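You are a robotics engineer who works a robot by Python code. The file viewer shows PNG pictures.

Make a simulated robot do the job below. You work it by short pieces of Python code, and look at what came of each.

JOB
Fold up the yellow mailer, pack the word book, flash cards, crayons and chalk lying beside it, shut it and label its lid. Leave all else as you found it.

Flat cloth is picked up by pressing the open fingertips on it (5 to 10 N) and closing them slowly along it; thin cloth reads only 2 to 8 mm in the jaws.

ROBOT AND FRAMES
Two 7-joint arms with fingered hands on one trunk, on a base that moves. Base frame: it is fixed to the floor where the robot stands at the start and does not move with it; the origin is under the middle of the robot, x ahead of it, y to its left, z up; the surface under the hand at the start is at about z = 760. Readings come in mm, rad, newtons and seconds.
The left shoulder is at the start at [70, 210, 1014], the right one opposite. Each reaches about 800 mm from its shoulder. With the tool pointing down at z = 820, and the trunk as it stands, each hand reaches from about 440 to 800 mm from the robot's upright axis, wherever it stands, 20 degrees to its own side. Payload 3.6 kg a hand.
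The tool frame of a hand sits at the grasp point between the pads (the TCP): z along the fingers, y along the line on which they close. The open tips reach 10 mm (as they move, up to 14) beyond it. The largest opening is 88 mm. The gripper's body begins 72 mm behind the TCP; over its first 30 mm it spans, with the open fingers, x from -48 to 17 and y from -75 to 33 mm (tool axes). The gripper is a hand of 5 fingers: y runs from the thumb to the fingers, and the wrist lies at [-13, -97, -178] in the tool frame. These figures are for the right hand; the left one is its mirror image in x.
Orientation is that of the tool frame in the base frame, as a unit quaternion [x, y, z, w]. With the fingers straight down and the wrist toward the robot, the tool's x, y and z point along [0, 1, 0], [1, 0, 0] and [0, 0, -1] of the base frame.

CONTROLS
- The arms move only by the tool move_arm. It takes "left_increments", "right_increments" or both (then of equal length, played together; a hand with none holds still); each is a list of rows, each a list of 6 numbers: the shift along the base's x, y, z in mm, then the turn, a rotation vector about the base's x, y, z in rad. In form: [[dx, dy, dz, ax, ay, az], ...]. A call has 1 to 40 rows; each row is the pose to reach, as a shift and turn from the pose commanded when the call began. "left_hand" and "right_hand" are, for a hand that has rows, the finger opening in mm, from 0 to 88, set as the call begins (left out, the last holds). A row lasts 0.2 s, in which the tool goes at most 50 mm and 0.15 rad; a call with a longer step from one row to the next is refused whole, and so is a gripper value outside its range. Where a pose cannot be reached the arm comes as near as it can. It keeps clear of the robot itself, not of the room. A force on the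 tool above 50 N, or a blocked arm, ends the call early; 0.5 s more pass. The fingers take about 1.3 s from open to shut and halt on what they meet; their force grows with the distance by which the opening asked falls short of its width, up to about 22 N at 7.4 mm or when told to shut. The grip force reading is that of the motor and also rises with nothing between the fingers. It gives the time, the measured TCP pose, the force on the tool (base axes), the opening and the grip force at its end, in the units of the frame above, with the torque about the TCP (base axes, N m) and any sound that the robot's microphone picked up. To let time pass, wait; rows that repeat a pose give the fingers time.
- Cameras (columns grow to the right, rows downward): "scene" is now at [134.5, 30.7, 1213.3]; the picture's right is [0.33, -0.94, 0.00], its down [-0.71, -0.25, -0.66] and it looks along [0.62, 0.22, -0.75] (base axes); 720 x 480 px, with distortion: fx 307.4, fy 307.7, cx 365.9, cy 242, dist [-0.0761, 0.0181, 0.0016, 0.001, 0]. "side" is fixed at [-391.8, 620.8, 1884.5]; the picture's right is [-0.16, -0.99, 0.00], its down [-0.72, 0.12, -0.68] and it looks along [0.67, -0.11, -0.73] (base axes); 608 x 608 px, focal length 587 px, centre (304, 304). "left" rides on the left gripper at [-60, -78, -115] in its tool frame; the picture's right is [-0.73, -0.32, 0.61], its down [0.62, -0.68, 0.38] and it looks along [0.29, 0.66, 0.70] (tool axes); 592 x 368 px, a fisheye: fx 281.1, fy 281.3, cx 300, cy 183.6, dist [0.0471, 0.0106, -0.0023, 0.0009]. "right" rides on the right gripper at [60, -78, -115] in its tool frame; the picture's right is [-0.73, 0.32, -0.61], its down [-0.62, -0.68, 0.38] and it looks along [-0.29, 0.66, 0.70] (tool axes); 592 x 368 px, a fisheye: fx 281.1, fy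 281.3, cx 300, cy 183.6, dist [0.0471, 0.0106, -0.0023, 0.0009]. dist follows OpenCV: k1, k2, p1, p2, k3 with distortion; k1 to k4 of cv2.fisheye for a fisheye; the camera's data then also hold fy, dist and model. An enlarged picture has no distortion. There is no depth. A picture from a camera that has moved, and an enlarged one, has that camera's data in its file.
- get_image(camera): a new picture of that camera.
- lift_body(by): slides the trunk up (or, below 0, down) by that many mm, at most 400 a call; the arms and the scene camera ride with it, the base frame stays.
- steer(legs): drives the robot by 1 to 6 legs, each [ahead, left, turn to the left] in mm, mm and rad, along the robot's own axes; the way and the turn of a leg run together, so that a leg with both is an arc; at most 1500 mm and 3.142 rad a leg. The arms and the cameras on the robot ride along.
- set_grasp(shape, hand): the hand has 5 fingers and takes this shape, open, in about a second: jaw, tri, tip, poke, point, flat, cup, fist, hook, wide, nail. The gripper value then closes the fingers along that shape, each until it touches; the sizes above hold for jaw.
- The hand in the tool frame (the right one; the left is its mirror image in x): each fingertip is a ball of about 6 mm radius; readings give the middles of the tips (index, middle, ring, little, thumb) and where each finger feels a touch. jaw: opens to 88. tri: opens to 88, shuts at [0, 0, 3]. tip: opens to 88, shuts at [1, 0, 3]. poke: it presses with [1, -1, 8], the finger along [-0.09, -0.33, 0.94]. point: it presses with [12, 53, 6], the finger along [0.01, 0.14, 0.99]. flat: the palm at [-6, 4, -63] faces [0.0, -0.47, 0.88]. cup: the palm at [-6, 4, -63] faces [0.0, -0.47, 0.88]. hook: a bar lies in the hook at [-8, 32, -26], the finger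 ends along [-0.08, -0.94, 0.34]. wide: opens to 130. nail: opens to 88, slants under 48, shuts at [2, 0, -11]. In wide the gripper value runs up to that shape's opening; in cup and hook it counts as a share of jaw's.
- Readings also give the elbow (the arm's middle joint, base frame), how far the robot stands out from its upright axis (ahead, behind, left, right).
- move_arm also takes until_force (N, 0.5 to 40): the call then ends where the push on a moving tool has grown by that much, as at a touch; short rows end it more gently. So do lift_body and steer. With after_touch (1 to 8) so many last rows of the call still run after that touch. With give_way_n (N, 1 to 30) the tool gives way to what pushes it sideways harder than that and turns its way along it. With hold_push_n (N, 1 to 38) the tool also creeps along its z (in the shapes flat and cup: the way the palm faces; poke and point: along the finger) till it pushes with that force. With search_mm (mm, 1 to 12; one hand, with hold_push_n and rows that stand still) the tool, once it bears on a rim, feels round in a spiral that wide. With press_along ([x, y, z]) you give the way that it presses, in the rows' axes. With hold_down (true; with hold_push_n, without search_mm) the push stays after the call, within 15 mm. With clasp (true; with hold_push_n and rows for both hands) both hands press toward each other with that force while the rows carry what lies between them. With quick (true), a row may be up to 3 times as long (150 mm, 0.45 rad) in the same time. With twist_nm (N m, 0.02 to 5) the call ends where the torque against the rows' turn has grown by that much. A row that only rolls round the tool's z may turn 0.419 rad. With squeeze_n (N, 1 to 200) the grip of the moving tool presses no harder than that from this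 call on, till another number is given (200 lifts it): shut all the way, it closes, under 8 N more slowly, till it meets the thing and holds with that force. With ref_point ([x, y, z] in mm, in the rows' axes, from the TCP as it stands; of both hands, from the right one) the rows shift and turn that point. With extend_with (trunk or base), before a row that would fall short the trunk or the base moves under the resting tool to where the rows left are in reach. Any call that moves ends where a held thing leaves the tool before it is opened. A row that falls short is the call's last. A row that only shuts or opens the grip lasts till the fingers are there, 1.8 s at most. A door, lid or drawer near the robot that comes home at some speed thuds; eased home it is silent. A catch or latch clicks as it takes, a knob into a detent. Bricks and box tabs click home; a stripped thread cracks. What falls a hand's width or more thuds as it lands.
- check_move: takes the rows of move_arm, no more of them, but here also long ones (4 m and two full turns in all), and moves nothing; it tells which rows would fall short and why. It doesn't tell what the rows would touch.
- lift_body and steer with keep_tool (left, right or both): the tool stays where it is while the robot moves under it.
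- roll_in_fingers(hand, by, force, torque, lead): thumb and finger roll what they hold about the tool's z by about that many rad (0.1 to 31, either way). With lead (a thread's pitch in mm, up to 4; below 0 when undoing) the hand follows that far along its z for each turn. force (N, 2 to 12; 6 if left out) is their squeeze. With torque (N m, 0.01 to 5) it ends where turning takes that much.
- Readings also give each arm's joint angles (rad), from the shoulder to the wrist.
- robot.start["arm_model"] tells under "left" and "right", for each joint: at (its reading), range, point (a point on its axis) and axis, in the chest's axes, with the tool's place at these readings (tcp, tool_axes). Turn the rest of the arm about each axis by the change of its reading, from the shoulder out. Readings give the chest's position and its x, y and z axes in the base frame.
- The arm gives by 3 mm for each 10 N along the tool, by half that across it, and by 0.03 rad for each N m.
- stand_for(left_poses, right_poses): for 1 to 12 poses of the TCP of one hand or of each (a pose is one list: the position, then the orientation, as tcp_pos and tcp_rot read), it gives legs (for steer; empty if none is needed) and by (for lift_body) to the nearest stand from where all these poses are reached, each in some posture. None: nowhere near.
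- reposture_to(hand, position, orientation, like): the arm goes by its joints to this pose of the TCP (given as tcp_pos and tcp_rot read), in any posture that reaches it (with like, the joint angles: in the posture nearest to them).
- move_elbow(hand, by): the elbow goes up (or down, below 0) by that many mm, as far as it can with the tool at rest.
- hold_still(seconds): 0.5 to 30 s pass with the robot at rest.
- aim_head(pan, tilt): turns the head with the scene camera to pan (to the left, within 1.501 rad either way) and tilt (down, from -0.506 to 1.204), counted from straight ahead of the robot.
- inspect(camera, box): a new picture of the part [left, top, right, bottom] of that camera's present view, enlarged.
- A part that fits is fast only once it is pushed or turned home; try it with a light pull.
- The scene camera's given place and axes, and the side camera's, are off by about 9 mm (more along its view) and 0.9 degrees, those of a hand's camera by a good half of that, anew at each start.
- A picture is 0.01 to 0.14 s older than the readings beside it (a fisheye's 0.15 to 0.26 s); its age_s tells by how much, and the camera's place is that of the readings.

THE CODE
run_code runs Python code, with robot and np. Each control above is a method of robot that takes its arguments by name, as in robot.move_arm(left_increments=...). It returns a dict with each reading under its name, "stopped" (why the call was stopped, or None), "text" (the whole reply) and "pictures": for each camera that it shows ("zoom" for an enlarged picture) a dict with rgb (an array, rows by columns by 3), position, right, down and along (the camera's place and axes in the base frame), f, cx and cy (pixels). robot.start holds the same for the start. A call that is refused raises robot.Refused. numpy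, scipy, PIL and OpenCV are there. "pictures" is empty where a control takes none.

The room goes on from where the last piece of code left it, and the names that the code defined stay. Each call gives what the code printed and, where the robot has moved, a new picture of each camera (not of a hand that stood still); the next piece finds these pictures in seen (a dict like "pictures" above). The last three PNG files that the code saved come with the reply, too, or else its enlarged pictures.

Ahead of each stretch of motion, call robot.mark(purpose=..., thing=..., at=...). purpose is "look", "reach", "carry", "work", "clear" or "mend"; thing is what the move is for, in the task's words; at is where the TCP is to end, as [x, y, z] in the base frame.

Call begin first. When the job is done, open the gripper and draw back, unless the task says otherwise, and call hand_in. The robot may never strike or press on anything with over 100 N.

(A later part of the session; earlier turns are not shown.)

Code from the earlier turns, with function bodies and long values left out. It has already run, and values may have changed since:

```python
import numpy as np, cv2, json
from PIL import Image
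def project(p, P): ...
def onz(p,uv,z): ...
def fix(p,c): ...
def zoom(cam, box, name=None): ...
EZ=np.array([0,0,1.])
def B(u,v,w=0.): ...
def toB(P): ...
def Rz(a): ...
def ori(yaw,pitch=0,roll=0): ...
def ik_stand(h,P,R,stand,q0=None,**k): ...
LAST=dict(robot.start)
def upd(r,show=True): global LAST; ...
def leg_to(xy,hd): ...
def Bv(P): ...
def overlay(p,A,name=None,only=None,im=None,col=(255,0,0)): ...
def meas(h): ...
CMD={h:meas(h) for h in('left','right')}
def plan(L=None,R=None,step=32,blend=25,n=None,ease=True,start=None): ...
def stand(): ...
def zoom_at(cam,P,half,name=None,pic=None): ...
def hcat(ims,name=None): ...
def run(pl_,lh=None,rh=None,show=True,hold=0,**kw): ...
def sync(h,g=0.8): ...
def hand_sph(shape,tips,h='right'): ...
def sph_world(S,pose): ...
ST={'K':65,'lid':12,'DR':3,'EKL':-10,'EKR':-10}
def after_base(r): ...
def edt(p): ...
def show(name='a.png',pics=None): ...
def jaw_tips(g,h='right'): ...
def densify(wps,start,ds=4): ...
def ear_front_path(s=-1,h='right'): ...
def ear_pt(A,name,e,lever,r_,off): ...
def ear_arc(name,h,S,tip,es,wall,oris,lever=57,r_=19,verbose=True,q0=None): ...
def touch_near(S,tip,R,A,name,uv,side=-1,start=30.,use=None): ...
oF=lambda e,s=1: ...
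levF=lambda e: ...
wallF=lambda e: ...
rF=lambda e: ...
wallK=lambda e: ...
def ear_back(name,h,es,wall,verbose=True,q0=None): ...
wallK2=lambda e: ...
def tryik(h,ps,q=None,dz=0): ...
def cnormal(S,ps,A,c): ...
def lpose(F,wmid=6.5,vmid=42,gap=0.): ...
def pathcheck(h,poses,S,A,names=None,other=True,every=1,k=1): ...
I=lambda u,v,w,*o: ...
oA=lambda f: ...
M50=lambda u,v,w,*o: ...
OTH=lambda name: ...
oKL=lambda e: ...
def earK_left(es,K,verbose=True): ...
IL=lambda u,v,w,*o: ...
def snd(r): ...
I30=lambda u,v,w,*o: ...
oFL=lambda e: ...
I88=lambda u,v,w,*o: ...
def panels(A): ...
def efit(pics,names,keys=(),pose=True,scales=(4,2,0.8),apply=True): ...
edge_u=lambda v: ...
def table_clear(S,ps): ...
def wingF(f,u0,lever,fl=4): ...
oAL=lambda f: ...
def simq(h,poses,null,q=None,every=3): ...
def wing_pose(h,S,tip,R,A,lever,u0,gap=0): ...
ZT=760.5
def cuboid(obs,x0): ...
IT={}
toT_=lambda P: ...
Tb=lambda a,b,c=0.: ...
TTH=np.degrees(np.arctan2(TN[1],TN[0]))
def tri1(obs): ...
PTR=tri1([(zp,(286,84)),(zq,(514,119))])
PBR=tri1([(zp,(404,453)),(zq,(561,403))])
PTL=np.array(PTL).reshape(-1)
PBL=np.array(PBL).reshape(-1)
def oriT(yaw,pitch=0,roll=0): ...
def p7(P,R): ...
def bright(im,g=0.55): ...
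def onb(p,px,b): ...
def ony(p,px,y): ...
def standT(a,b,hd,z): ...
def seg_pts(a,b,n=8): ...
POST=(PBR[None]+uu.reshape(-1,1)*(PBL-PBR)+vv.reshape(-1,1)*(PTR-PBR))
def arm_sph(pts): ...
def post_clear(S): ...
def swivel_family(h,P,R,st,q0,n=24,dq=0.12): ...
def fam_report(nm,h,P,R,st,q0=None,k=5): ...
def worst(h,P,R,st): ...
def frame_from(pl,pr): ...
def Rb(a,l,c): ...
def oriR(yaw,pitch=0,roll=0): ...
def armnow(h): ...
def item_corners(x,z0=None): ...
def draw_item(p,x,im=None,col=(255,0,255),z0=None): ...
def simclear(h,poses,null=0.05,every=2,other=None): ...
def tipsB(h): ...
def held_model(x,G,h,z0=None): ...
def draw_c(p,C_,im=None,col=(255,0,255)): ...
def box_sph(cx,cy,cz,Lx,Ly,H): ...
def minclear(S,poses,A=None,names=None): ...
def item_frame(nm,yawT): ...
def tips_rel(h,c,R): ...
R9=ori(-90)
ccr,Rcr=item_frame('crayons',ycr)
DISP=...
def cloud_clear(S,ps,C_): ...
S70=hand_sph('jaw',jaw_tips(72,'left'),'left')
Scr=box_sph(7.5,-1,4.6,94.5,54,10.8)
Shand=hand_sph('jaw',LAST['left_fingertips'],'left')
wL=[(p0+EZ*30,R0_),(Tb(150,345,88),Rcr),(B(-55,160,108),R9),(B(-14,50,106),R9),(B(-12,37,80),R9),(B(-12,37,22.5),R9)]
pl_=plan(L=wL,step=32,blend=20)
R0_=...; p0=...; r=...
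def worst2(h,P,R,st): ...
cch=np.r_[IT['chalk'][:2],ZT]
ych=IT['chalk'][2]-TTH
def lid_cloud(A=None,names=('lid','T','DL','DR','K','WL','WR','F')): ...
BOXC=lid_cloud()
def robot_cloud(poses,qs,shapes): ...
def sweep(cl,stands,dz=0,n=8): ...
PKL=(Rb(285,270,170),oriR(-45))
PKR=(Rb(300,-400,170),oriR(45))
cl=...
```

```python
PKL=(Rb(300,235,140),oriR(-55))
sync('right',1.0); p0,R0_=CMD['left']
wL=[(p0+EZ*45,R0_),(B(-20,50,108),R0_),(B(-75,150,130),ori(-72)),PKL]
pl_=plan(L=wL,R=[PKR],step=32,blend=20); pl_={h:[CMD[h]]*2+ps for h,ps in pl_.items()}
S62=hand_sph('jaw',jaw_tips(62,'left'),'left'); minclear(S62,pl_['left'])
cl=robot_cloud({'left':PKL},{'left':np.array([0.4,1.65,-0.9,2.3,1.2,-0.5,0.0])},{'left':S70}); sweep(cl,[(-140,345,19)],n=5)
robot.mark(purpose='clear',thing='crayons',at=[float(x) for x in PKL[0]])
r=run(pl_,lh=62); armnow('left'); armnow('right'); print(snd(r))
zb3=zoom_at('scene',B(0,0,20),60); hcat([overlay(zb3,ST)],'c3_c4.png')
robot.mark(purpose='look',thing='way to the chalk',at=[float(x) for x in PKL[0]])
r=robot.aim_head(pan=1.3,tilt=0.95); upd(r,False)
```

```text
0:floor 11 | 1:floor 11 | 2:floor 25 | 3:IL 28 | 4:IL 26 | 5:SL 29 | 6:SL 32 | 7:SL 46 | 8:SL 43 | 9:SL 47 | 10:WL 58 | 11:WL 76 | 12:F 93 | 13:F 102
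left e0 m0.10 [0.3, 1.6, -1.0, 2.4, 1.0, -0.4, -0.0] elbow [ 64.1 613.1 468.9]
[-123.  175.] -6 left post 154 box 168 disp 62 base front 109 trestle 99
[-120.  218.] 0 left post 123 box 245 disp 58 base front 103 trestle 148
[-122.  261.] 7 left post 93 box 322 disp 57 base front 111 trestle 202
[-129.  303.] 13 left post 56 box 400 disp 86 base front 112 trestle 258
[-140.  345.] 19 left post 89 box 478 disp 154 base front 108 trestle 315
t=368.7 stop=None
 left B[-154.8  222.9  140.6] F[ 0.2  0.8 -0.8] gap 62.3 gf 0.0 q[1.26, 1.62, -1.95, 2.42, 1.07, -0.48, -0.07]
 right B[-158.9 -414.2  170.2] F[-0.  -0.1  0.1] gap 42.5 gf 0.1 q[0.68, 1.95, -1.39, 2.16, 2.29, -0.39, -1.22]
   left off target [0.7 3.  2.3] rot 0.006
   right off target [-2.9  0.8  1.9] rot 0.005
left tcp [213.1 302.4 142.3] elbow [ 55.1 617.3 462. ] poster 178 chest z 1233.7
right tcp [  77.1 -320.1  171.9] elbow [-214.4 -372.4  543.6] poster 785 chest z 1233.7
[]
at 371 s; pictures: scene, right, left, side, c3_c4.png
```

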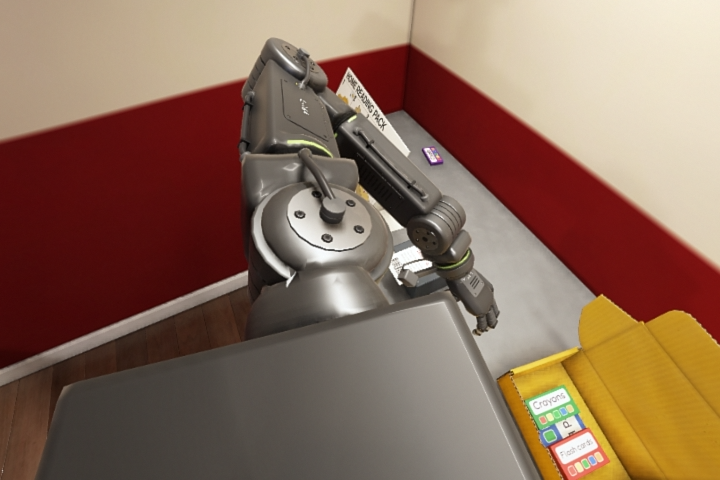

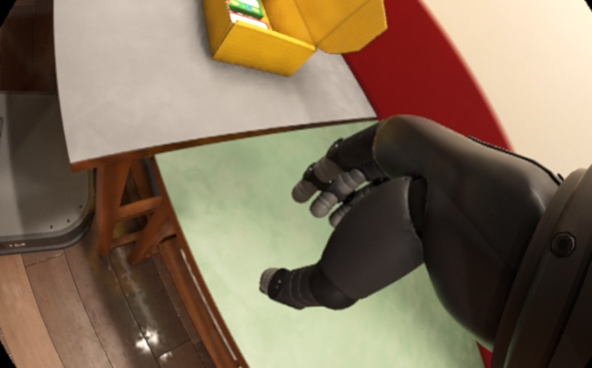

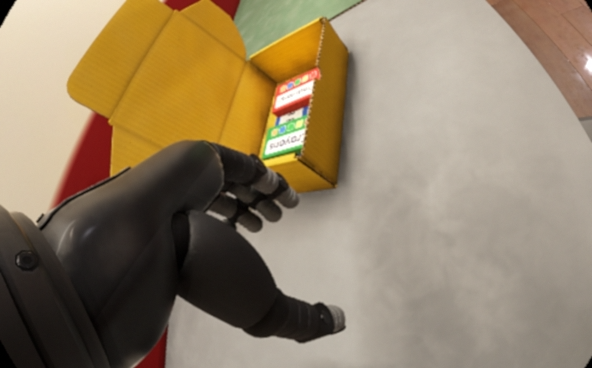

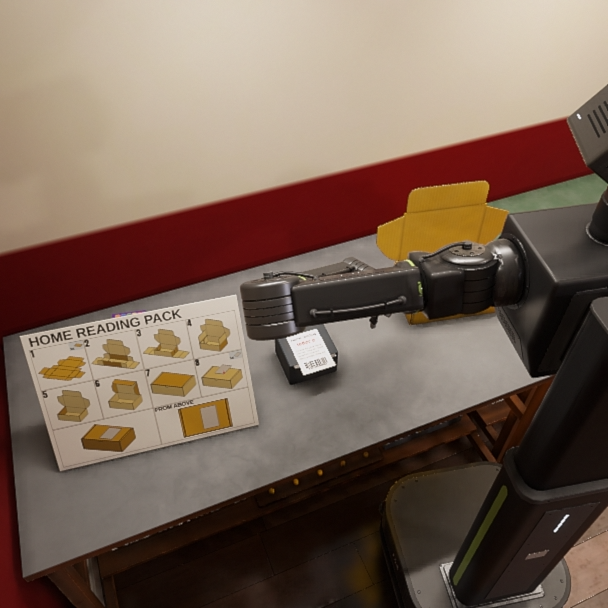

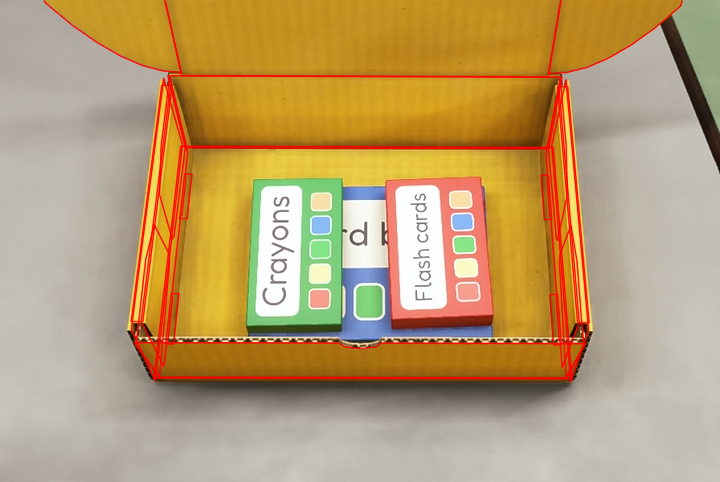

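```python
def legs_via(stands):
    keep=list(LAST['robot x, y, heading']); out=[]
    for a1,b1,hd1 in stands:
        p=Tb(a1,b1); out.append(leg_to(p,np.radians(TTH+hd1))); LAST['robot x, y, heading']=[p[0],p[1],np.radians(TTH+hd1)]
    LAST['robot x, y, heading']=keep; return out
robot.mark(purpose='reach',thing='chalk',at=[float(x) for x in cch+EZ*8])
r=robot.aim_head(pan=0.0,tilt=1.0); upd(r,False)
lgs=legs_via([(-142,345,19),(-105,560,50)]); print(lgs)
r=robot.steer(legs=lgs); after_base(r); print(snd(r))
x,y,hd=LAST['robot x, y, heading']; print('axis',toT_([x,y,ZT]),np.degrees(hd)-TTH,LAST['chest position'])
armnow('left'); armnow('right')
```

```text
[[1.583703284284136, 215.7906676926392, 0.5409613444030159], [154.14328770339935, 158.1520959542149, 0.5410520681182421]]
t=376.2 stop=None
 left B[-581.1  789.1  140. ] F[ 0.9  0.4 -0.3] gap 62.3 gf 0.0 q[1.26, 1.62, -1.95, 2.42, 1.07, -0.48, -0.07]
 right B[-25.5 478.1 170.7] F[ 0.4  0.3 -0.8] gap 42.5 gf 0.0 q[0.68, 1.95, -1.39, 2.16, 2.3, -0.39, -1.22]
[]
axis [-100.7  560.5    0. ] 49.0252032674169 [90.3, 477.7, 1233.1]
left tcp [-86.7 944.6 141.7] elbow [-440.9  959.5  458.5] poster 387 chest z 1233.1
right tcp [392.4 525.2 172.4] elbow [294.8 240.6 543.9] poster 158 chest z 1233.1
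at 376 s; pictures: scene, right, left, side
```

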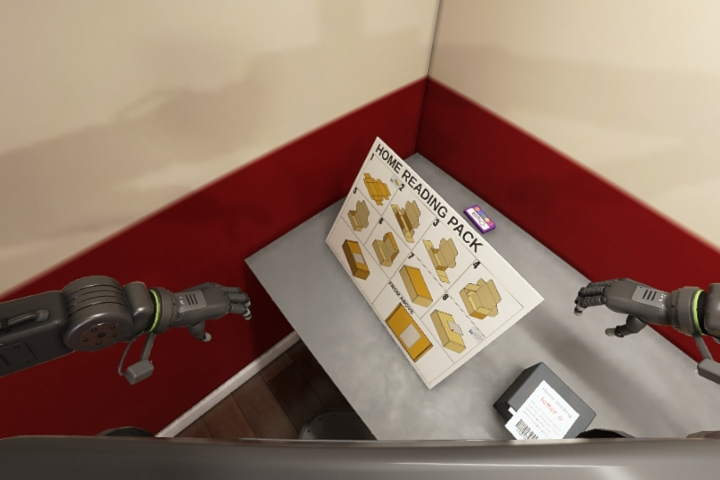

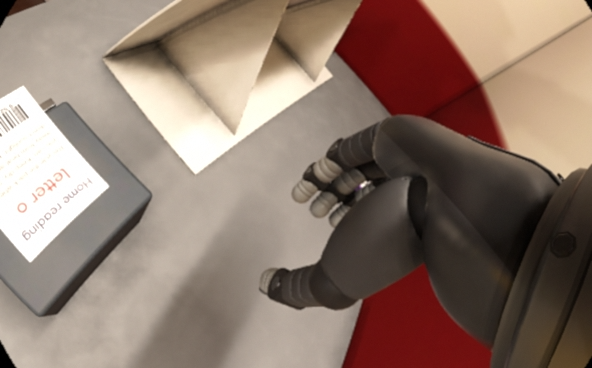

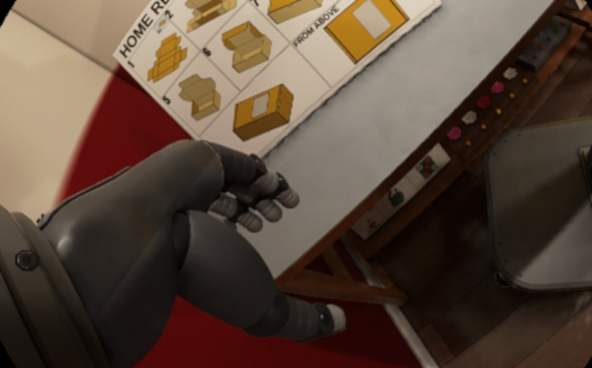

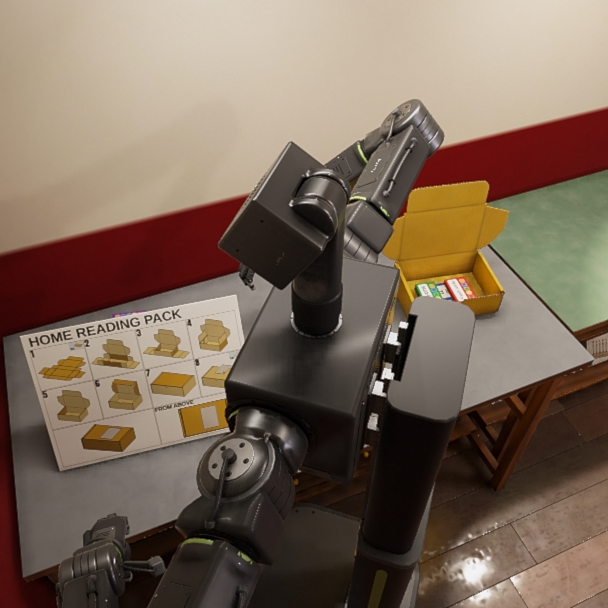

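```python
zch=zoom_at('scene',cch,26); zpa=zoom('scene',[370,280,490,380]); zdi=zoom('scene',[485,350,615,440]); zdr=zoom('right',[0,60,180,320])
hcat([draw_item(zch,IT['chalk']),zpa['rgb']],'c3_ch1.png')
hcat([draw_item(zdi,IT['disp']),draw_item(zdr,IT['disp'])],'c3_di1.png')
sc2=fix(robot.get_image(camera='scene')['pictures']['scene'],'scene')
print(project(sc2,np.array([PTR,PBR,PTL,PBL])))
```

```text
[[548.  299.8]
 [431.  388.8]
 [380.7 136.2]
 [328.3 240.2]]
at 376 s; pictures: c3_ch1.png, c3_di1.png
```

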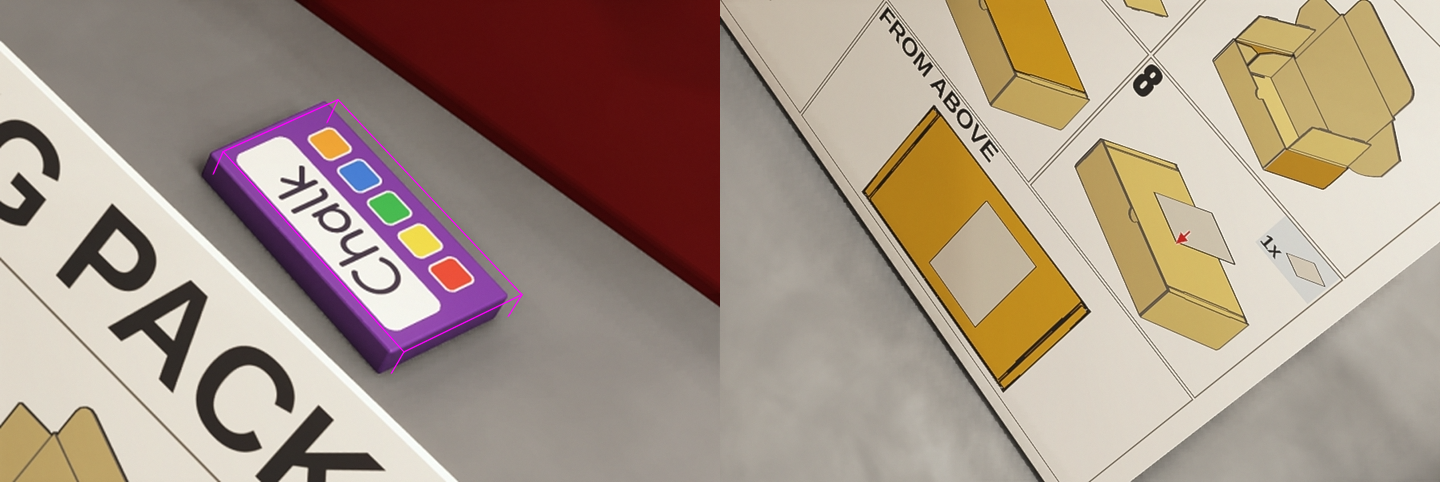

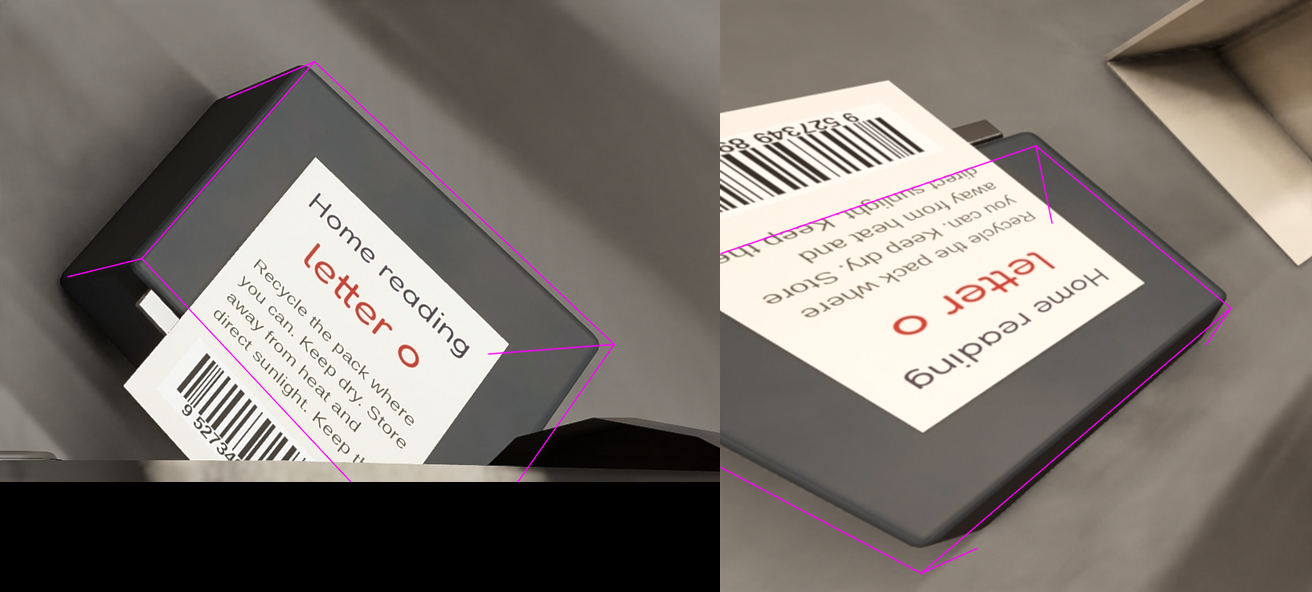

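```python
H_=cv2.getPerspectiveTransform(np.float32([(213,107),(370,312),(282,390),(143,190)]),np.float32([(120,78),(-120,78),(-120,-78),(120,-78)]))
print('label (v,u)',cv2.perspectiveTransform(np.float32([[(267,201),(315,267),(256,327),(209,262)]]),H_).round(1))
M_=np.array([[-3,0,420],[0,-3,300],[0,0,1.]]); Image.fromarray(cv2.warpPerspective(zpa['rgb'],M_@H_,(840,600),flags=cv2.INTER_CUBIC)).save('c3_above.png')
x=cuboid([(zch,(326,102),(1,-1,1)),(zch,(508,297),(-1,-1,1)),(zch,(390,352),(-1,1,1)),(zch,(211,153),(1,1,1)),(zch,(381,373),(-1,1,0)),(zch,(202,174),(1,1,0))],IT['chalk'])
IT['chalk0']=IT['chalk']; IT['chalk']=x; cch=np.r_[x[:2],ZT]; ych=x[2]-TTH; print(toT_(cch),ych)
Rch=oriT(ych); Pch=cch+Rch[:,0]*7
print(toT_(Pch))
for dz in (-80,-110):
    cp,hd=stand(); st=(cp+EZ*dz,hd); print(dz,worst2('right',Pch+EZ*7,Rch,st))
    q=np.array(LAST['right_joint angles']); s0_={'right':(CMD['right'][0]+EZ*dz,CMD['right'][1])}
    pl_=plan(R=[(Tb(500,680,70),oriT(85)),(Pch+EZ*45-Rch[:,1]*25,Rch),(Pch+EZ*24,Rch)],step=32,start=s0_)
    for i,ps in enumerate(pl_['right']+[(Pch+EZ*7,Rch)]):
        q,ep,er,mg,pts=ik_stand('right',*ps,st,q,it=25,null=0.05)
        cam=ps[0]+ps[1]@[60,-78,-115]
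        if i%2==0: print(i,toT_(ps[0]).round().tolist(),'e%.0f m%.2f'%(ep,mg),np.round(q,1).tolist(),'elbow',toT_(pts[3]).round().tolist(),'poster %.0f cam %.0f'%(post_clear(arm_sph(pts)),post_clear(np.r_[cam,25][None])))
```

```text
label (v,u) [[[ 15.9  59. ]
  [-59.   57. ]
  [-61.3 -56.7]
  [ 16.  -58.3]]]
[656.9, 908.5, 91.1, 84.4, 44.3, 10.1] [0.2 0.2 0.4 0.1 0.4 0.1]
[555.3 839.9   0. ] 76.85158007028555
[548.5 841.5   0. ]
-80 (61, 552, np.float64(0.86))
0 [400.0, 536.0, 91.0] e0 m0.37 [0.7, 1.9, -1.4, 2.1, 2.2, -0.4, -1.1] elbow [300.0, 243.0, 451.0] poster 152 cam 154
2 [431.0, 580.0, 84.0] e0 m0.48 [0.7, 1.7, -1.3, 2.0, 2.0, -0.5, -0.8] elbow [329.0, 264.0, 418.0] poster 146 cam 129
4 [465.0, 630.0, 77.0] e0 m0.63 [0.7, 1.6, -1.2, 1.9, 1.8, -0.6, -0.6] elbow [355.0, 295.0, 377.0] poster 156 cam 121
6 [498.0, 681.0, 70.0] e0 m0.74 [0.8, 1.4, -1.1, 1.7, 1.6, -0.7, -0.4] elbow [374.0, 335.0, 336.0] poster 164 cam 136
8 [518.0, 737.0, 60.0] e0 m0.67 [0.8, 1.2, -1.1, 1.5, 1.5, -0.7, -0.3] elbow [386.0, 386.0, 304.0] poster 154 cam 147
10 [536.0, 794.0, 49.0] e0 m0.64 [0.9, 1.0, -1.1, 1.3, 1.4, -0.8, -0.3] elbow [391.0, 444.0, 283.0] poster 117 cam 156
12 [547.0, 834.0, 31.0] e0 m0.64 [1.0, 0.8, -1.1, 1.1, 1.4, -0.8, -0.3] elbow [387.0, 493.0, 270.0] poster 81 cam 169
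14 [548.0, 842.0, 7.0] e0 m0.68 [0.9, 0.7, -1.1, 1.0, 1.4, -0.7, -0.4] elbow [380.0, 510.0, 259.0] poster 66 cam 181
-110 (66, 541, np.float64(0.83))
0 [400.0, 536.0, 63.0] e0 m0.37 [0.7, 1.9, -1.4, 2.1, 2.2, -0.4, -1.1] elbow [300.0, 243.0, 422.0] poster 159 cam 162
2 [431.0, 581.0, 65.0] e0 m0.46 [0.7, 1.8, -1.2, 2.1, 2.0, -0.5, -0.8] elbow [326.0, 262.0, 393.0] poster 151 cam 136
4 [466.0, 630.0, 68.0] e0 m0.60 [0.7, 1.6, -1.1, 1.9, 1.8, -0.6, -0.5] elbow [352.0, 290.0, 354.0] poster 158 cam 126
6 [498.0, 681.0, 69.0] e0 m0.68 [0.8, 1.4, -1.1, 1.7, 1.6, -0.7, -0.4] elbow [373.0, 330.0, 316.0] poster 165 cam 137
8 [518.0, 738.0, 60.0] e0 m0.61 [0.9, 1.2, -1.1, 1.6, 1.5, -0.8, -0.3] elbow [388.0, 381.0, 284.0] poster 149 cam 147
10 [536.0, 795.0, 49.0] e0 m0.57 [1.0, 1.0, -1.1, 1.4, 1.4, -0.8, -0.2] elbow [394.0, 439.0, 264.0] poster 113 cam 156
12 [547.0, 834.0, 31.0] e0 m0.59 [1.0, 0.8, -1.1, 1.2, 1.4, -0.8, -0.3] elbow [392.0, 486.0, 252.0] poster 81 cam 169
14 [548.0, 842.0, 7.0] e0 m0.63 [1.0, 0.8, -1.1, 1.1, 1.4, -0.8, -0.3] elbow [387.0, 500.0, 242.0] poster 70 cam 181
at 376 s; pictures: c3_above.png
```

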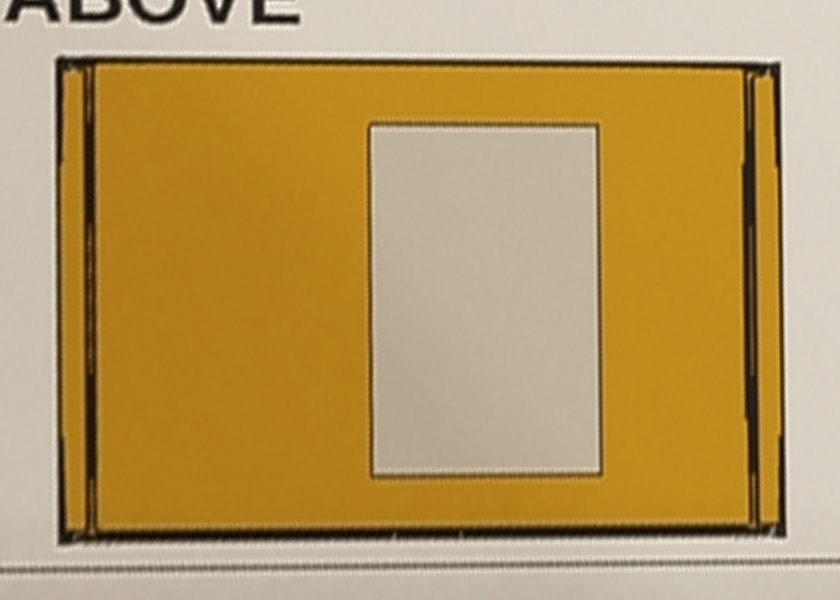

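```python
LABEL_UV=(0.3,-22.0)
robot.mark(purpose='reach',thing='chalk',at=[float(x) for x in Pch+EZ*7])
r=robot.set_grasp(shape='wide',hand='right'); upd(r,False)
r=robot.lift_body(by=-90); upd(r,False)
for h in('left','right'): CMD[h]=meas(h)
pl_=plan(R=[(Tb(495,680,68),oriT(85)),(Pch+EZ*42-Rch[:,1]*25,Rch),(Pch+EZ*24,Rch)],step=32)
r=run(pl_,rh=104); armnow('right'); print(LAST['right_fingertips'],snd(r)); tips_rel('right',cch,Rch)
zb1=zoom_at('right',cch,120); zb3=zoom_at('scene',cch,35); hcat([draw_item(zb1,IT['chalk']),draw_item(zb3,IT['chalk'])],'c3_ch2.png')
```

```text
t=382.0 stop=None
 left B[-582.1  788.9   51.6] F[-0.2 -0.3  0. ] gap 62.3 gf 0.1 q[1.3, 1.63, -2.0, 2.42, 1.06, -0.47, -0.06]
 right B[ 59.9 820.4  18.8] F[ 0.2  0.4 -0.4] gap 102.6 gf 0.0 q[0.9, 0.74, -0.96, 1.1, 1.3, -0.84, -0.35]
   right off target [-1.7  0.6 -3.5] rot 0.006
right tcp [546.9 842.4  20.5] elbow [380.6 503.3 249.9] poster 69 chest z 1144.7
[[4.3, 56.8, -1.8], [-9.2, 57.7, -0.7], [-22.8, 59.1, -4.1], [-36.3, 56.1, -22.8], [-0.4, -59.3, -3.4]] []
[[ 13.   57.4  22.1]
 [ -0.5  58.2  20.9]
 [-14.1  59.6  24.3]
 [-27.7  56.7  42.9]
 [  8.4 -58.7  24.1]]
at 382 s; pictures: scene, right, left, side, c3_ch2.png
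```

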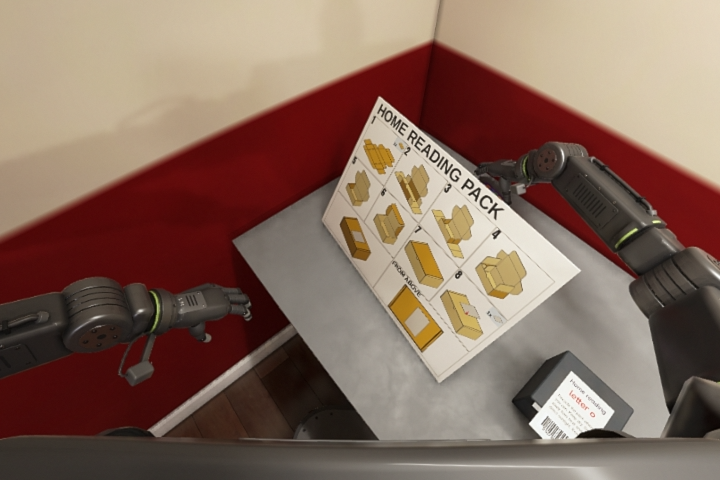

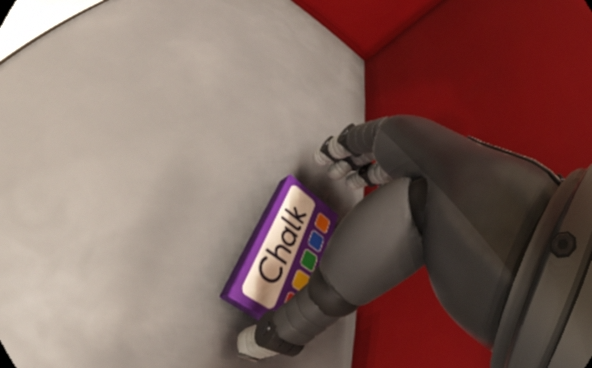

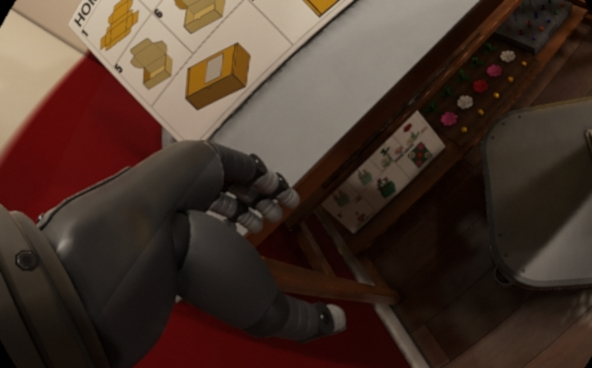

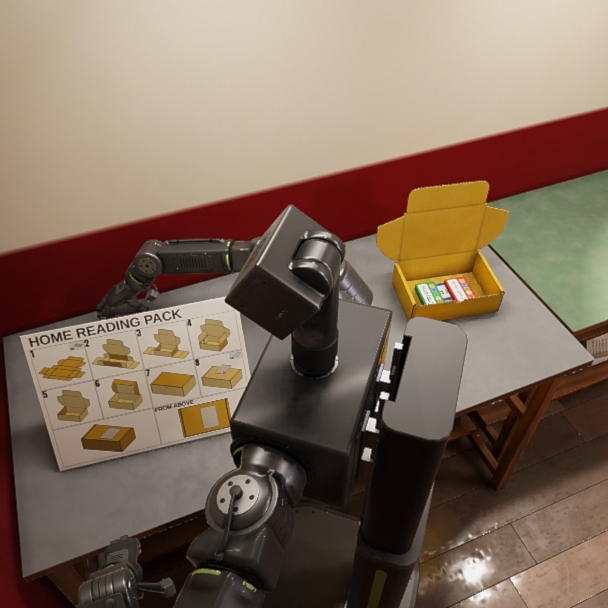

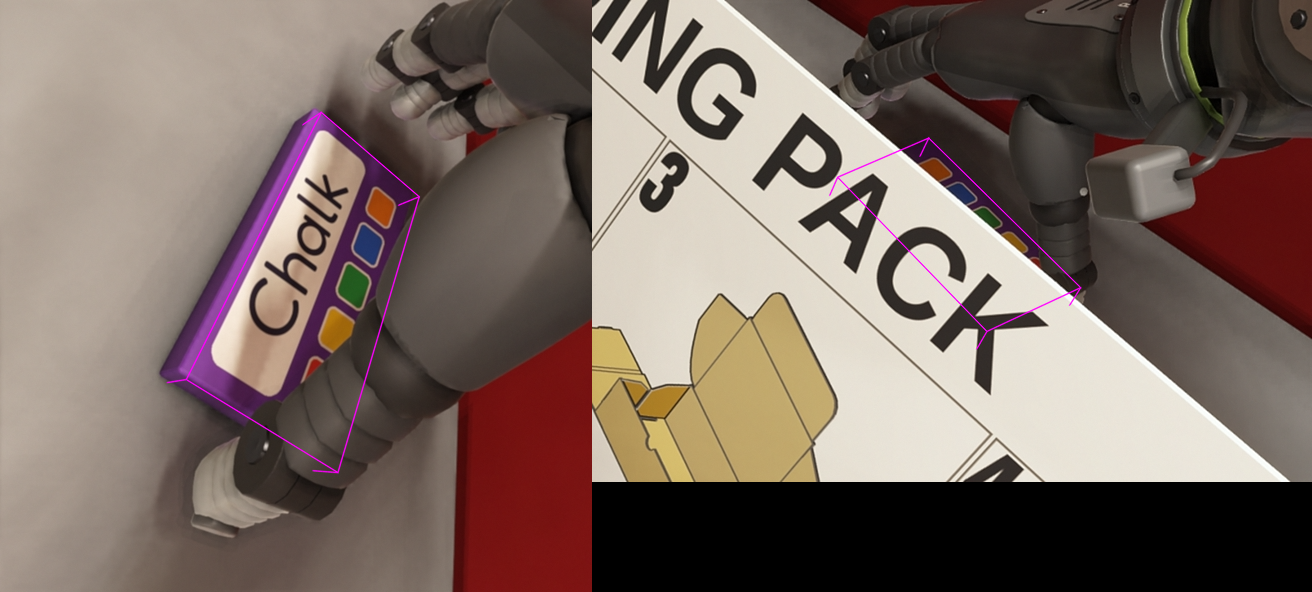

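```python
p0,R0_=CMD['right']; R1_=oriT(ych,0.9)
r=run({'right':[(p0-EZ*d,R1_) for d in(4,8,11,13,15,17,19)]},rh=96,until_force=2.0,show=False); print(r['stopped'],LAST['right_force']); tips_rel('right',cch,Rch)
r=run({'right':[CMD['right']]*5},rh=0,squeeze_n=7,hold_push_n=2); tips_rel('right',cch,Rch); print(LAST['right_fingertips'])
```

```text
stopped in row 4 (right hand): the force on the tool changed by as much as was asked; the commanded pose now lies on the row's line, as far along as the tool got [0.2, 0.9, 2.1]
[[ 13.6  50.7  16.9]
 [ -0.2  53.3  16.4]
 [-15.   51.5  17.1]
 [-27.7  50.4  33.3]
 [  9.1 -38.8  12.4]]
t=388.6 stop=stopped in row 1 (right hand): the held thing left the tool; the commanded pose is now the measured one
 left B[-582.1  788.8   51.6] F[-0.2  0.   0.5] gap 62.3 gf 0.1 q[1.3, 1.62, -2.0, 2.42, 1.06, -0.48, -0.06]
 right B[ 60.1 821.5  19.8] F[-1.1 -0.4  0.1] gap 47.7 gf 6.1 q[0.89, 0.74, -0.95, 1.1, 1.3, -0.83, -0.35]
 {'right_touch': [None, None, None, None, [0.1, -31.8, 9.6]]}
   right off target [-1.6  1.7  4.7] rot 0.005
[[ 13.5  -1.7  20.9]
 [  0.   37.5  18.8]
 [-14.5  16.1  21.3]
 [-27.2  17.1  31.4]
 [  8.8 -32.   17. ]]
[[4.9, -3.3, 0.6], [-8.7, 35.8, 3.1], [-23.2, 14.4, 0.4], [-35.9, 15.5, -9.7], [0.3, -33.7, 4.1]]
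at 389 s; pictures: scene, right, side
```

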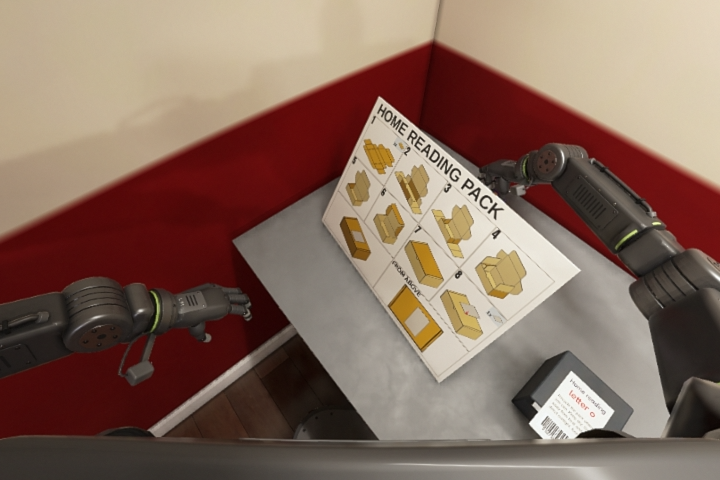

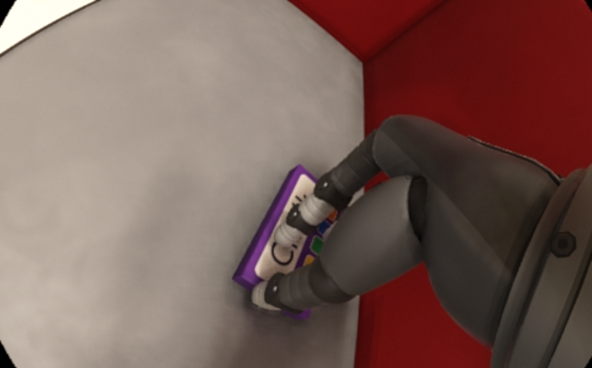

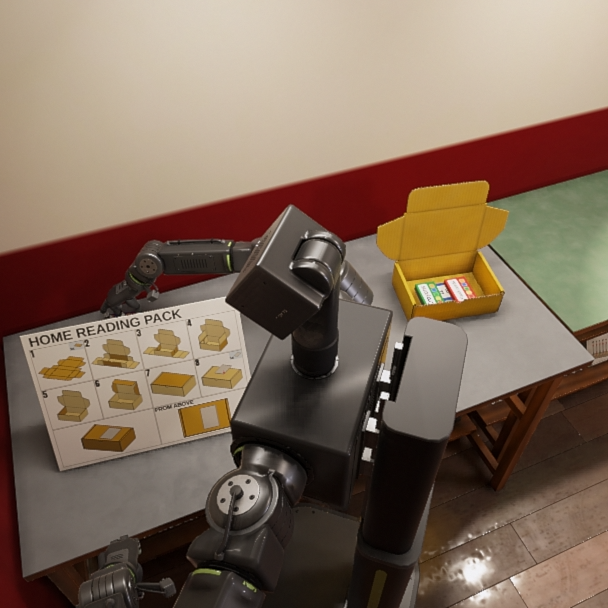

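```python
robot.mark(purpose='mend',thing='chalk',at=[float(x) for x in Pch+EZ*9])
CMD['right']=(meas('right')[0],R1_); p0=CMD['right'][0]
r=run({'right':[(p0+EZ*3+Rch[:,1]*2,R1_),(p0+EZ*4+Rch[:,1]*4,R1_)]+[(p0+EZ*4+Rch[:,1]*4,R1_)]*3},rh=108,show=False); print(r['stopped'],LAST['right_force']); tips_rel('right',cch,Rch)
zb1=zoom_at('right',cch,120); hcat([draw_item(zb1,IT['chalk'])],'c3_ch3.png')
```

```text
None [0.2, -0.5, -0.1]
[[ 15.7  64.8  29. ]
 [  1.2  65.5  28.5]
 [-13.7  65.5  30.6]
 [-25.5  61.   45.1]
 [  9.6 -53.9  26.4]]
at 390 s; pictures: scene, right, side, c3_ch3.png
```

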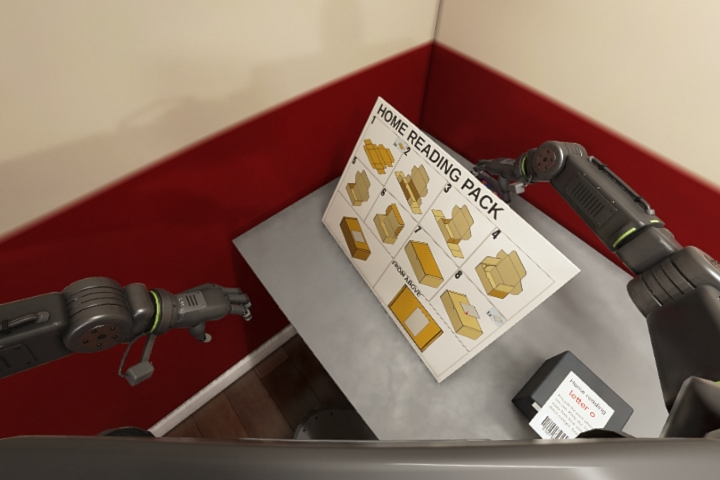

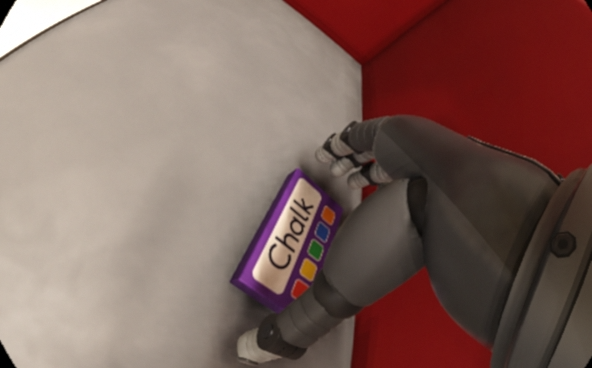

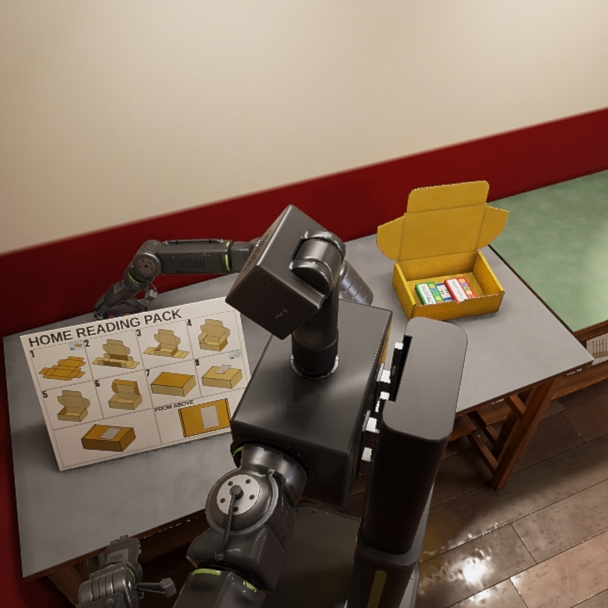

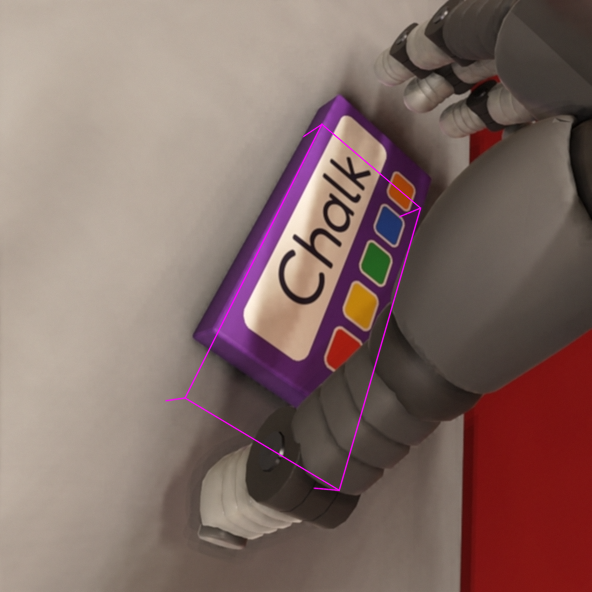

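```python
for px in ((340,97),(431,176),(216,332)):
    P=np.array(onz(zb1,px,ZT+10.3)).reshape(-1); print(np.round([(P-cch)@Rch[:,0],(P-cch)@Rch[:,1]],1))
P=np.array(onz(zb1,(194,336),ZT)).reshape(-1); print(np.round([(P-cch)@Rch[:,0],(P-cch)@Rch[:,1]],1))
Pa=np.array(onz(zb1,(340,97),ZT+10.3)).reshape(-1); Pb_=np.array(onz(zb1,(216,332),ZT+10.3)).reshape(-1)
d=(Pa-Pb_); d[2]=0; d/=np.linalg.norm(d); ych=np.degrees(np.arctan2(d[1],d[0]))-TTH; Rch=oriT(ych)
cch=(Pa+Pb_)/2-Rch[:,0]*22.2; cch[2]=ZT; print(ych,toT_(cch))
IT['chalk']=np.r_[cch[:2],ych+TTH,IT['chalk'][3:]]
Pch=cch+Rch[:,0]*7; R1_=oriT(ych,-0.5)
p0,R0_=CMD['right']; pm=meas('right')[0]; tg=p0+(Pch-pm)*[1,1,0]
r=run({'right':[(p0+(tg-p0)*0.6-EZ*1,R1_),(tg-EZ*4,R1_)]+[(tg-EZ*d,R1_) for d in(8,12,16,19,21,23,25,27)]},until_force=2.2,show=False); print(r['stopped'],LAST['right_force']); tips_rel('right',cch,Rch)
if (tipsB('right')[[0,1,4],2]-ZT).max()<10.5:
    r=run({'right':[CMD['right']]*6},rh=70,squeeze_n=7,hold_push_n=2); tips_rel('right',cch,Rch); print(LAST['right_fingertips'])
```

```text
[20.9 56.4]
[-22.5  56.8]
[ 22.7 -27.5]
[ 23.4 -27.4]
75.61194590896348 [558.9 853.4   0. ]
stopped in row 10 (right hand): the force on the tool changed by as much as was asked; the commanded pose now lies on the row's line, as far along as the tool got [-0.6, -0.2, 1.0]
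[[ 11.3  59.    7.8]
 [ -3.2  59.8   7.3]
 [-18.1  59.8   9.5]
 [-29.9  55.7  24. ]
 [  4.4 -60.8   8.6]]
t=394.5 stop=None
 left B[-582.3  788.9   51.5] F[0.4 0.1 0.2] gap 62.3 gf 0.0 q[1.3, 1.62, -2.0, 2.42, 1.06, -0.47, -0.06]
 right B[ 64.  835.2   7.4] F[-0.8  1.5  4. ] gap 79.7 gf 6.6 q[0.92, 0.67, -0.95, 0.98, 1.29, -0.82, -0.39]
 {'left_mean force': [0.17, -0.01, -0.07], 'right_mean force': [-0.08, 1.81, 4.85], 'right_touch': [[5.8, 42.6, -2.3], [-9.2, 43.3, 3.8], [-22.9, 42.0, 0.3], None, [1.5, -43.7, -3.0]]}
   right off target [0.4 1.6 5.4] rot 0.007
[[ 10.3  50.4   6.7]
 [ -4.6  47.1   5.9]
 [-17.3  47.4   8.8]
 [-30.5  38.9  19.9]
 [  6.  -46.1   7.4]]
[[4.7, 49.0, 2.2], [-10.2, 45.6, 3.0], [-22.9, 45.9, 0.2], [-36.1, 37.3, -10.9], [0.8, -47.5, 1.9]]
at 394 s; pictures: scene, right, side
```

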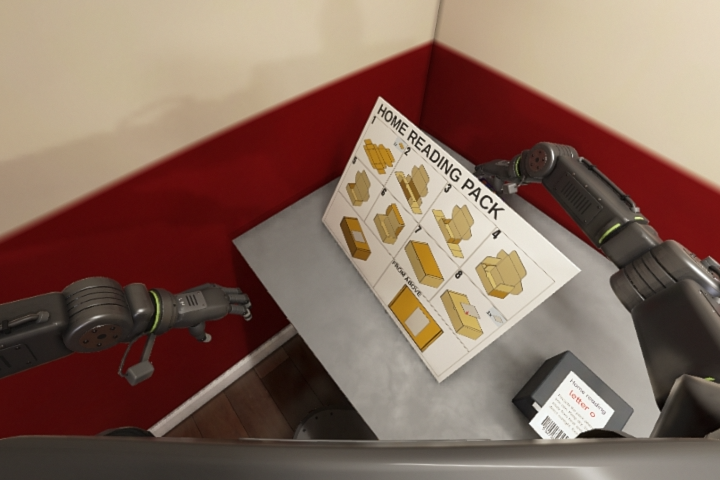

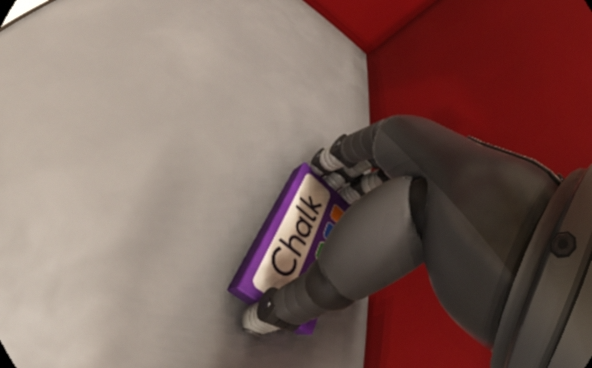

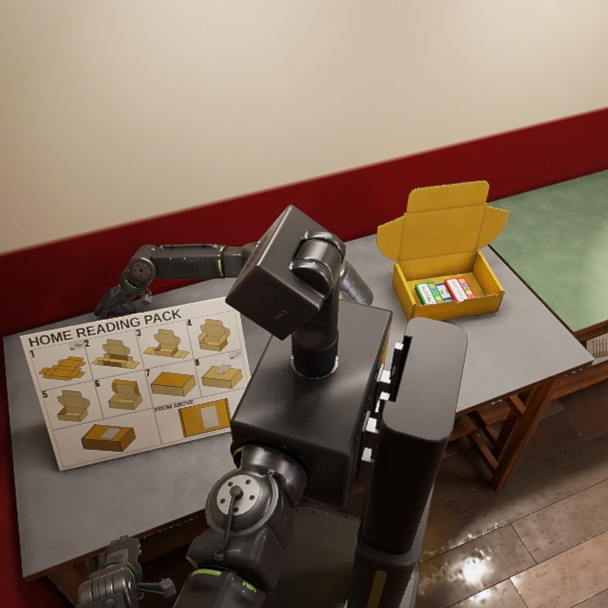

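```python
def tool_plane_img(h,x0=0.,yr=(-90,80),zr=(-110,25),s=5):
    p,Rm=meas(h); pic=zoom(h,[170,50,490,368] if h=='right' else [100,50,420,368])
    ys=np.arange(yr[0],yr[1],1/s); zs_2=np.arange(zr[0],zr[1],1/s); Y,Z=np.meshgrid(ys,zs_2)
    P=p+np.stack([np.full(Y.size,x0),Y.ravel(),Z.ravel()],1)@Rm.T; uv=(project(pic,P)-0.5).reshape(*Y.shape,2).astype(np.float32)
    im=bright(cv2.remap(pic['rgb'],uv[...,0],uv[...,1],cv2.INTER_LINEAR),0.6).copy()
    for y in range(yr[0],yr[1],10): cv2.line(im,(int((y-yr[0])*s),0),(int((y-yr[0])*s),im.shape[0]),(0,255,0) if y==0 else (0,120,255),1) if y%20==0 else None
    for z_ in range(zr[0],zr[1],10): cv2.line(im,(0,int((z_-zr[0])*s)),(im.shape[1],int((z_-zr[0])*s)),(0,255,0) if z_==0 else (0,120,255),1) if z_%20==0 else None
    t=LAST[h+'_fingertips'][4]; cv2.circle(im,(int((t[1]-yr[0])*s),int((t[2]-zr[0])*s)),6*s,(255,0,0),1)
    return im
hcat([tool_plane_img('right',s=4),tool_plane_img('left',s=4)],'c3_thumb.png'); print(LAST['left_fingertips'])
```

```text
[[-4.8, 37.1, 2.7], [10.5, 37.1, 3.0], [24.2, 36.3, -0.2], [36.3, 39.0, -11.2], [0.1, -37.3, 2.7]]
at 394 s; pictures: c3_thumb.png
```

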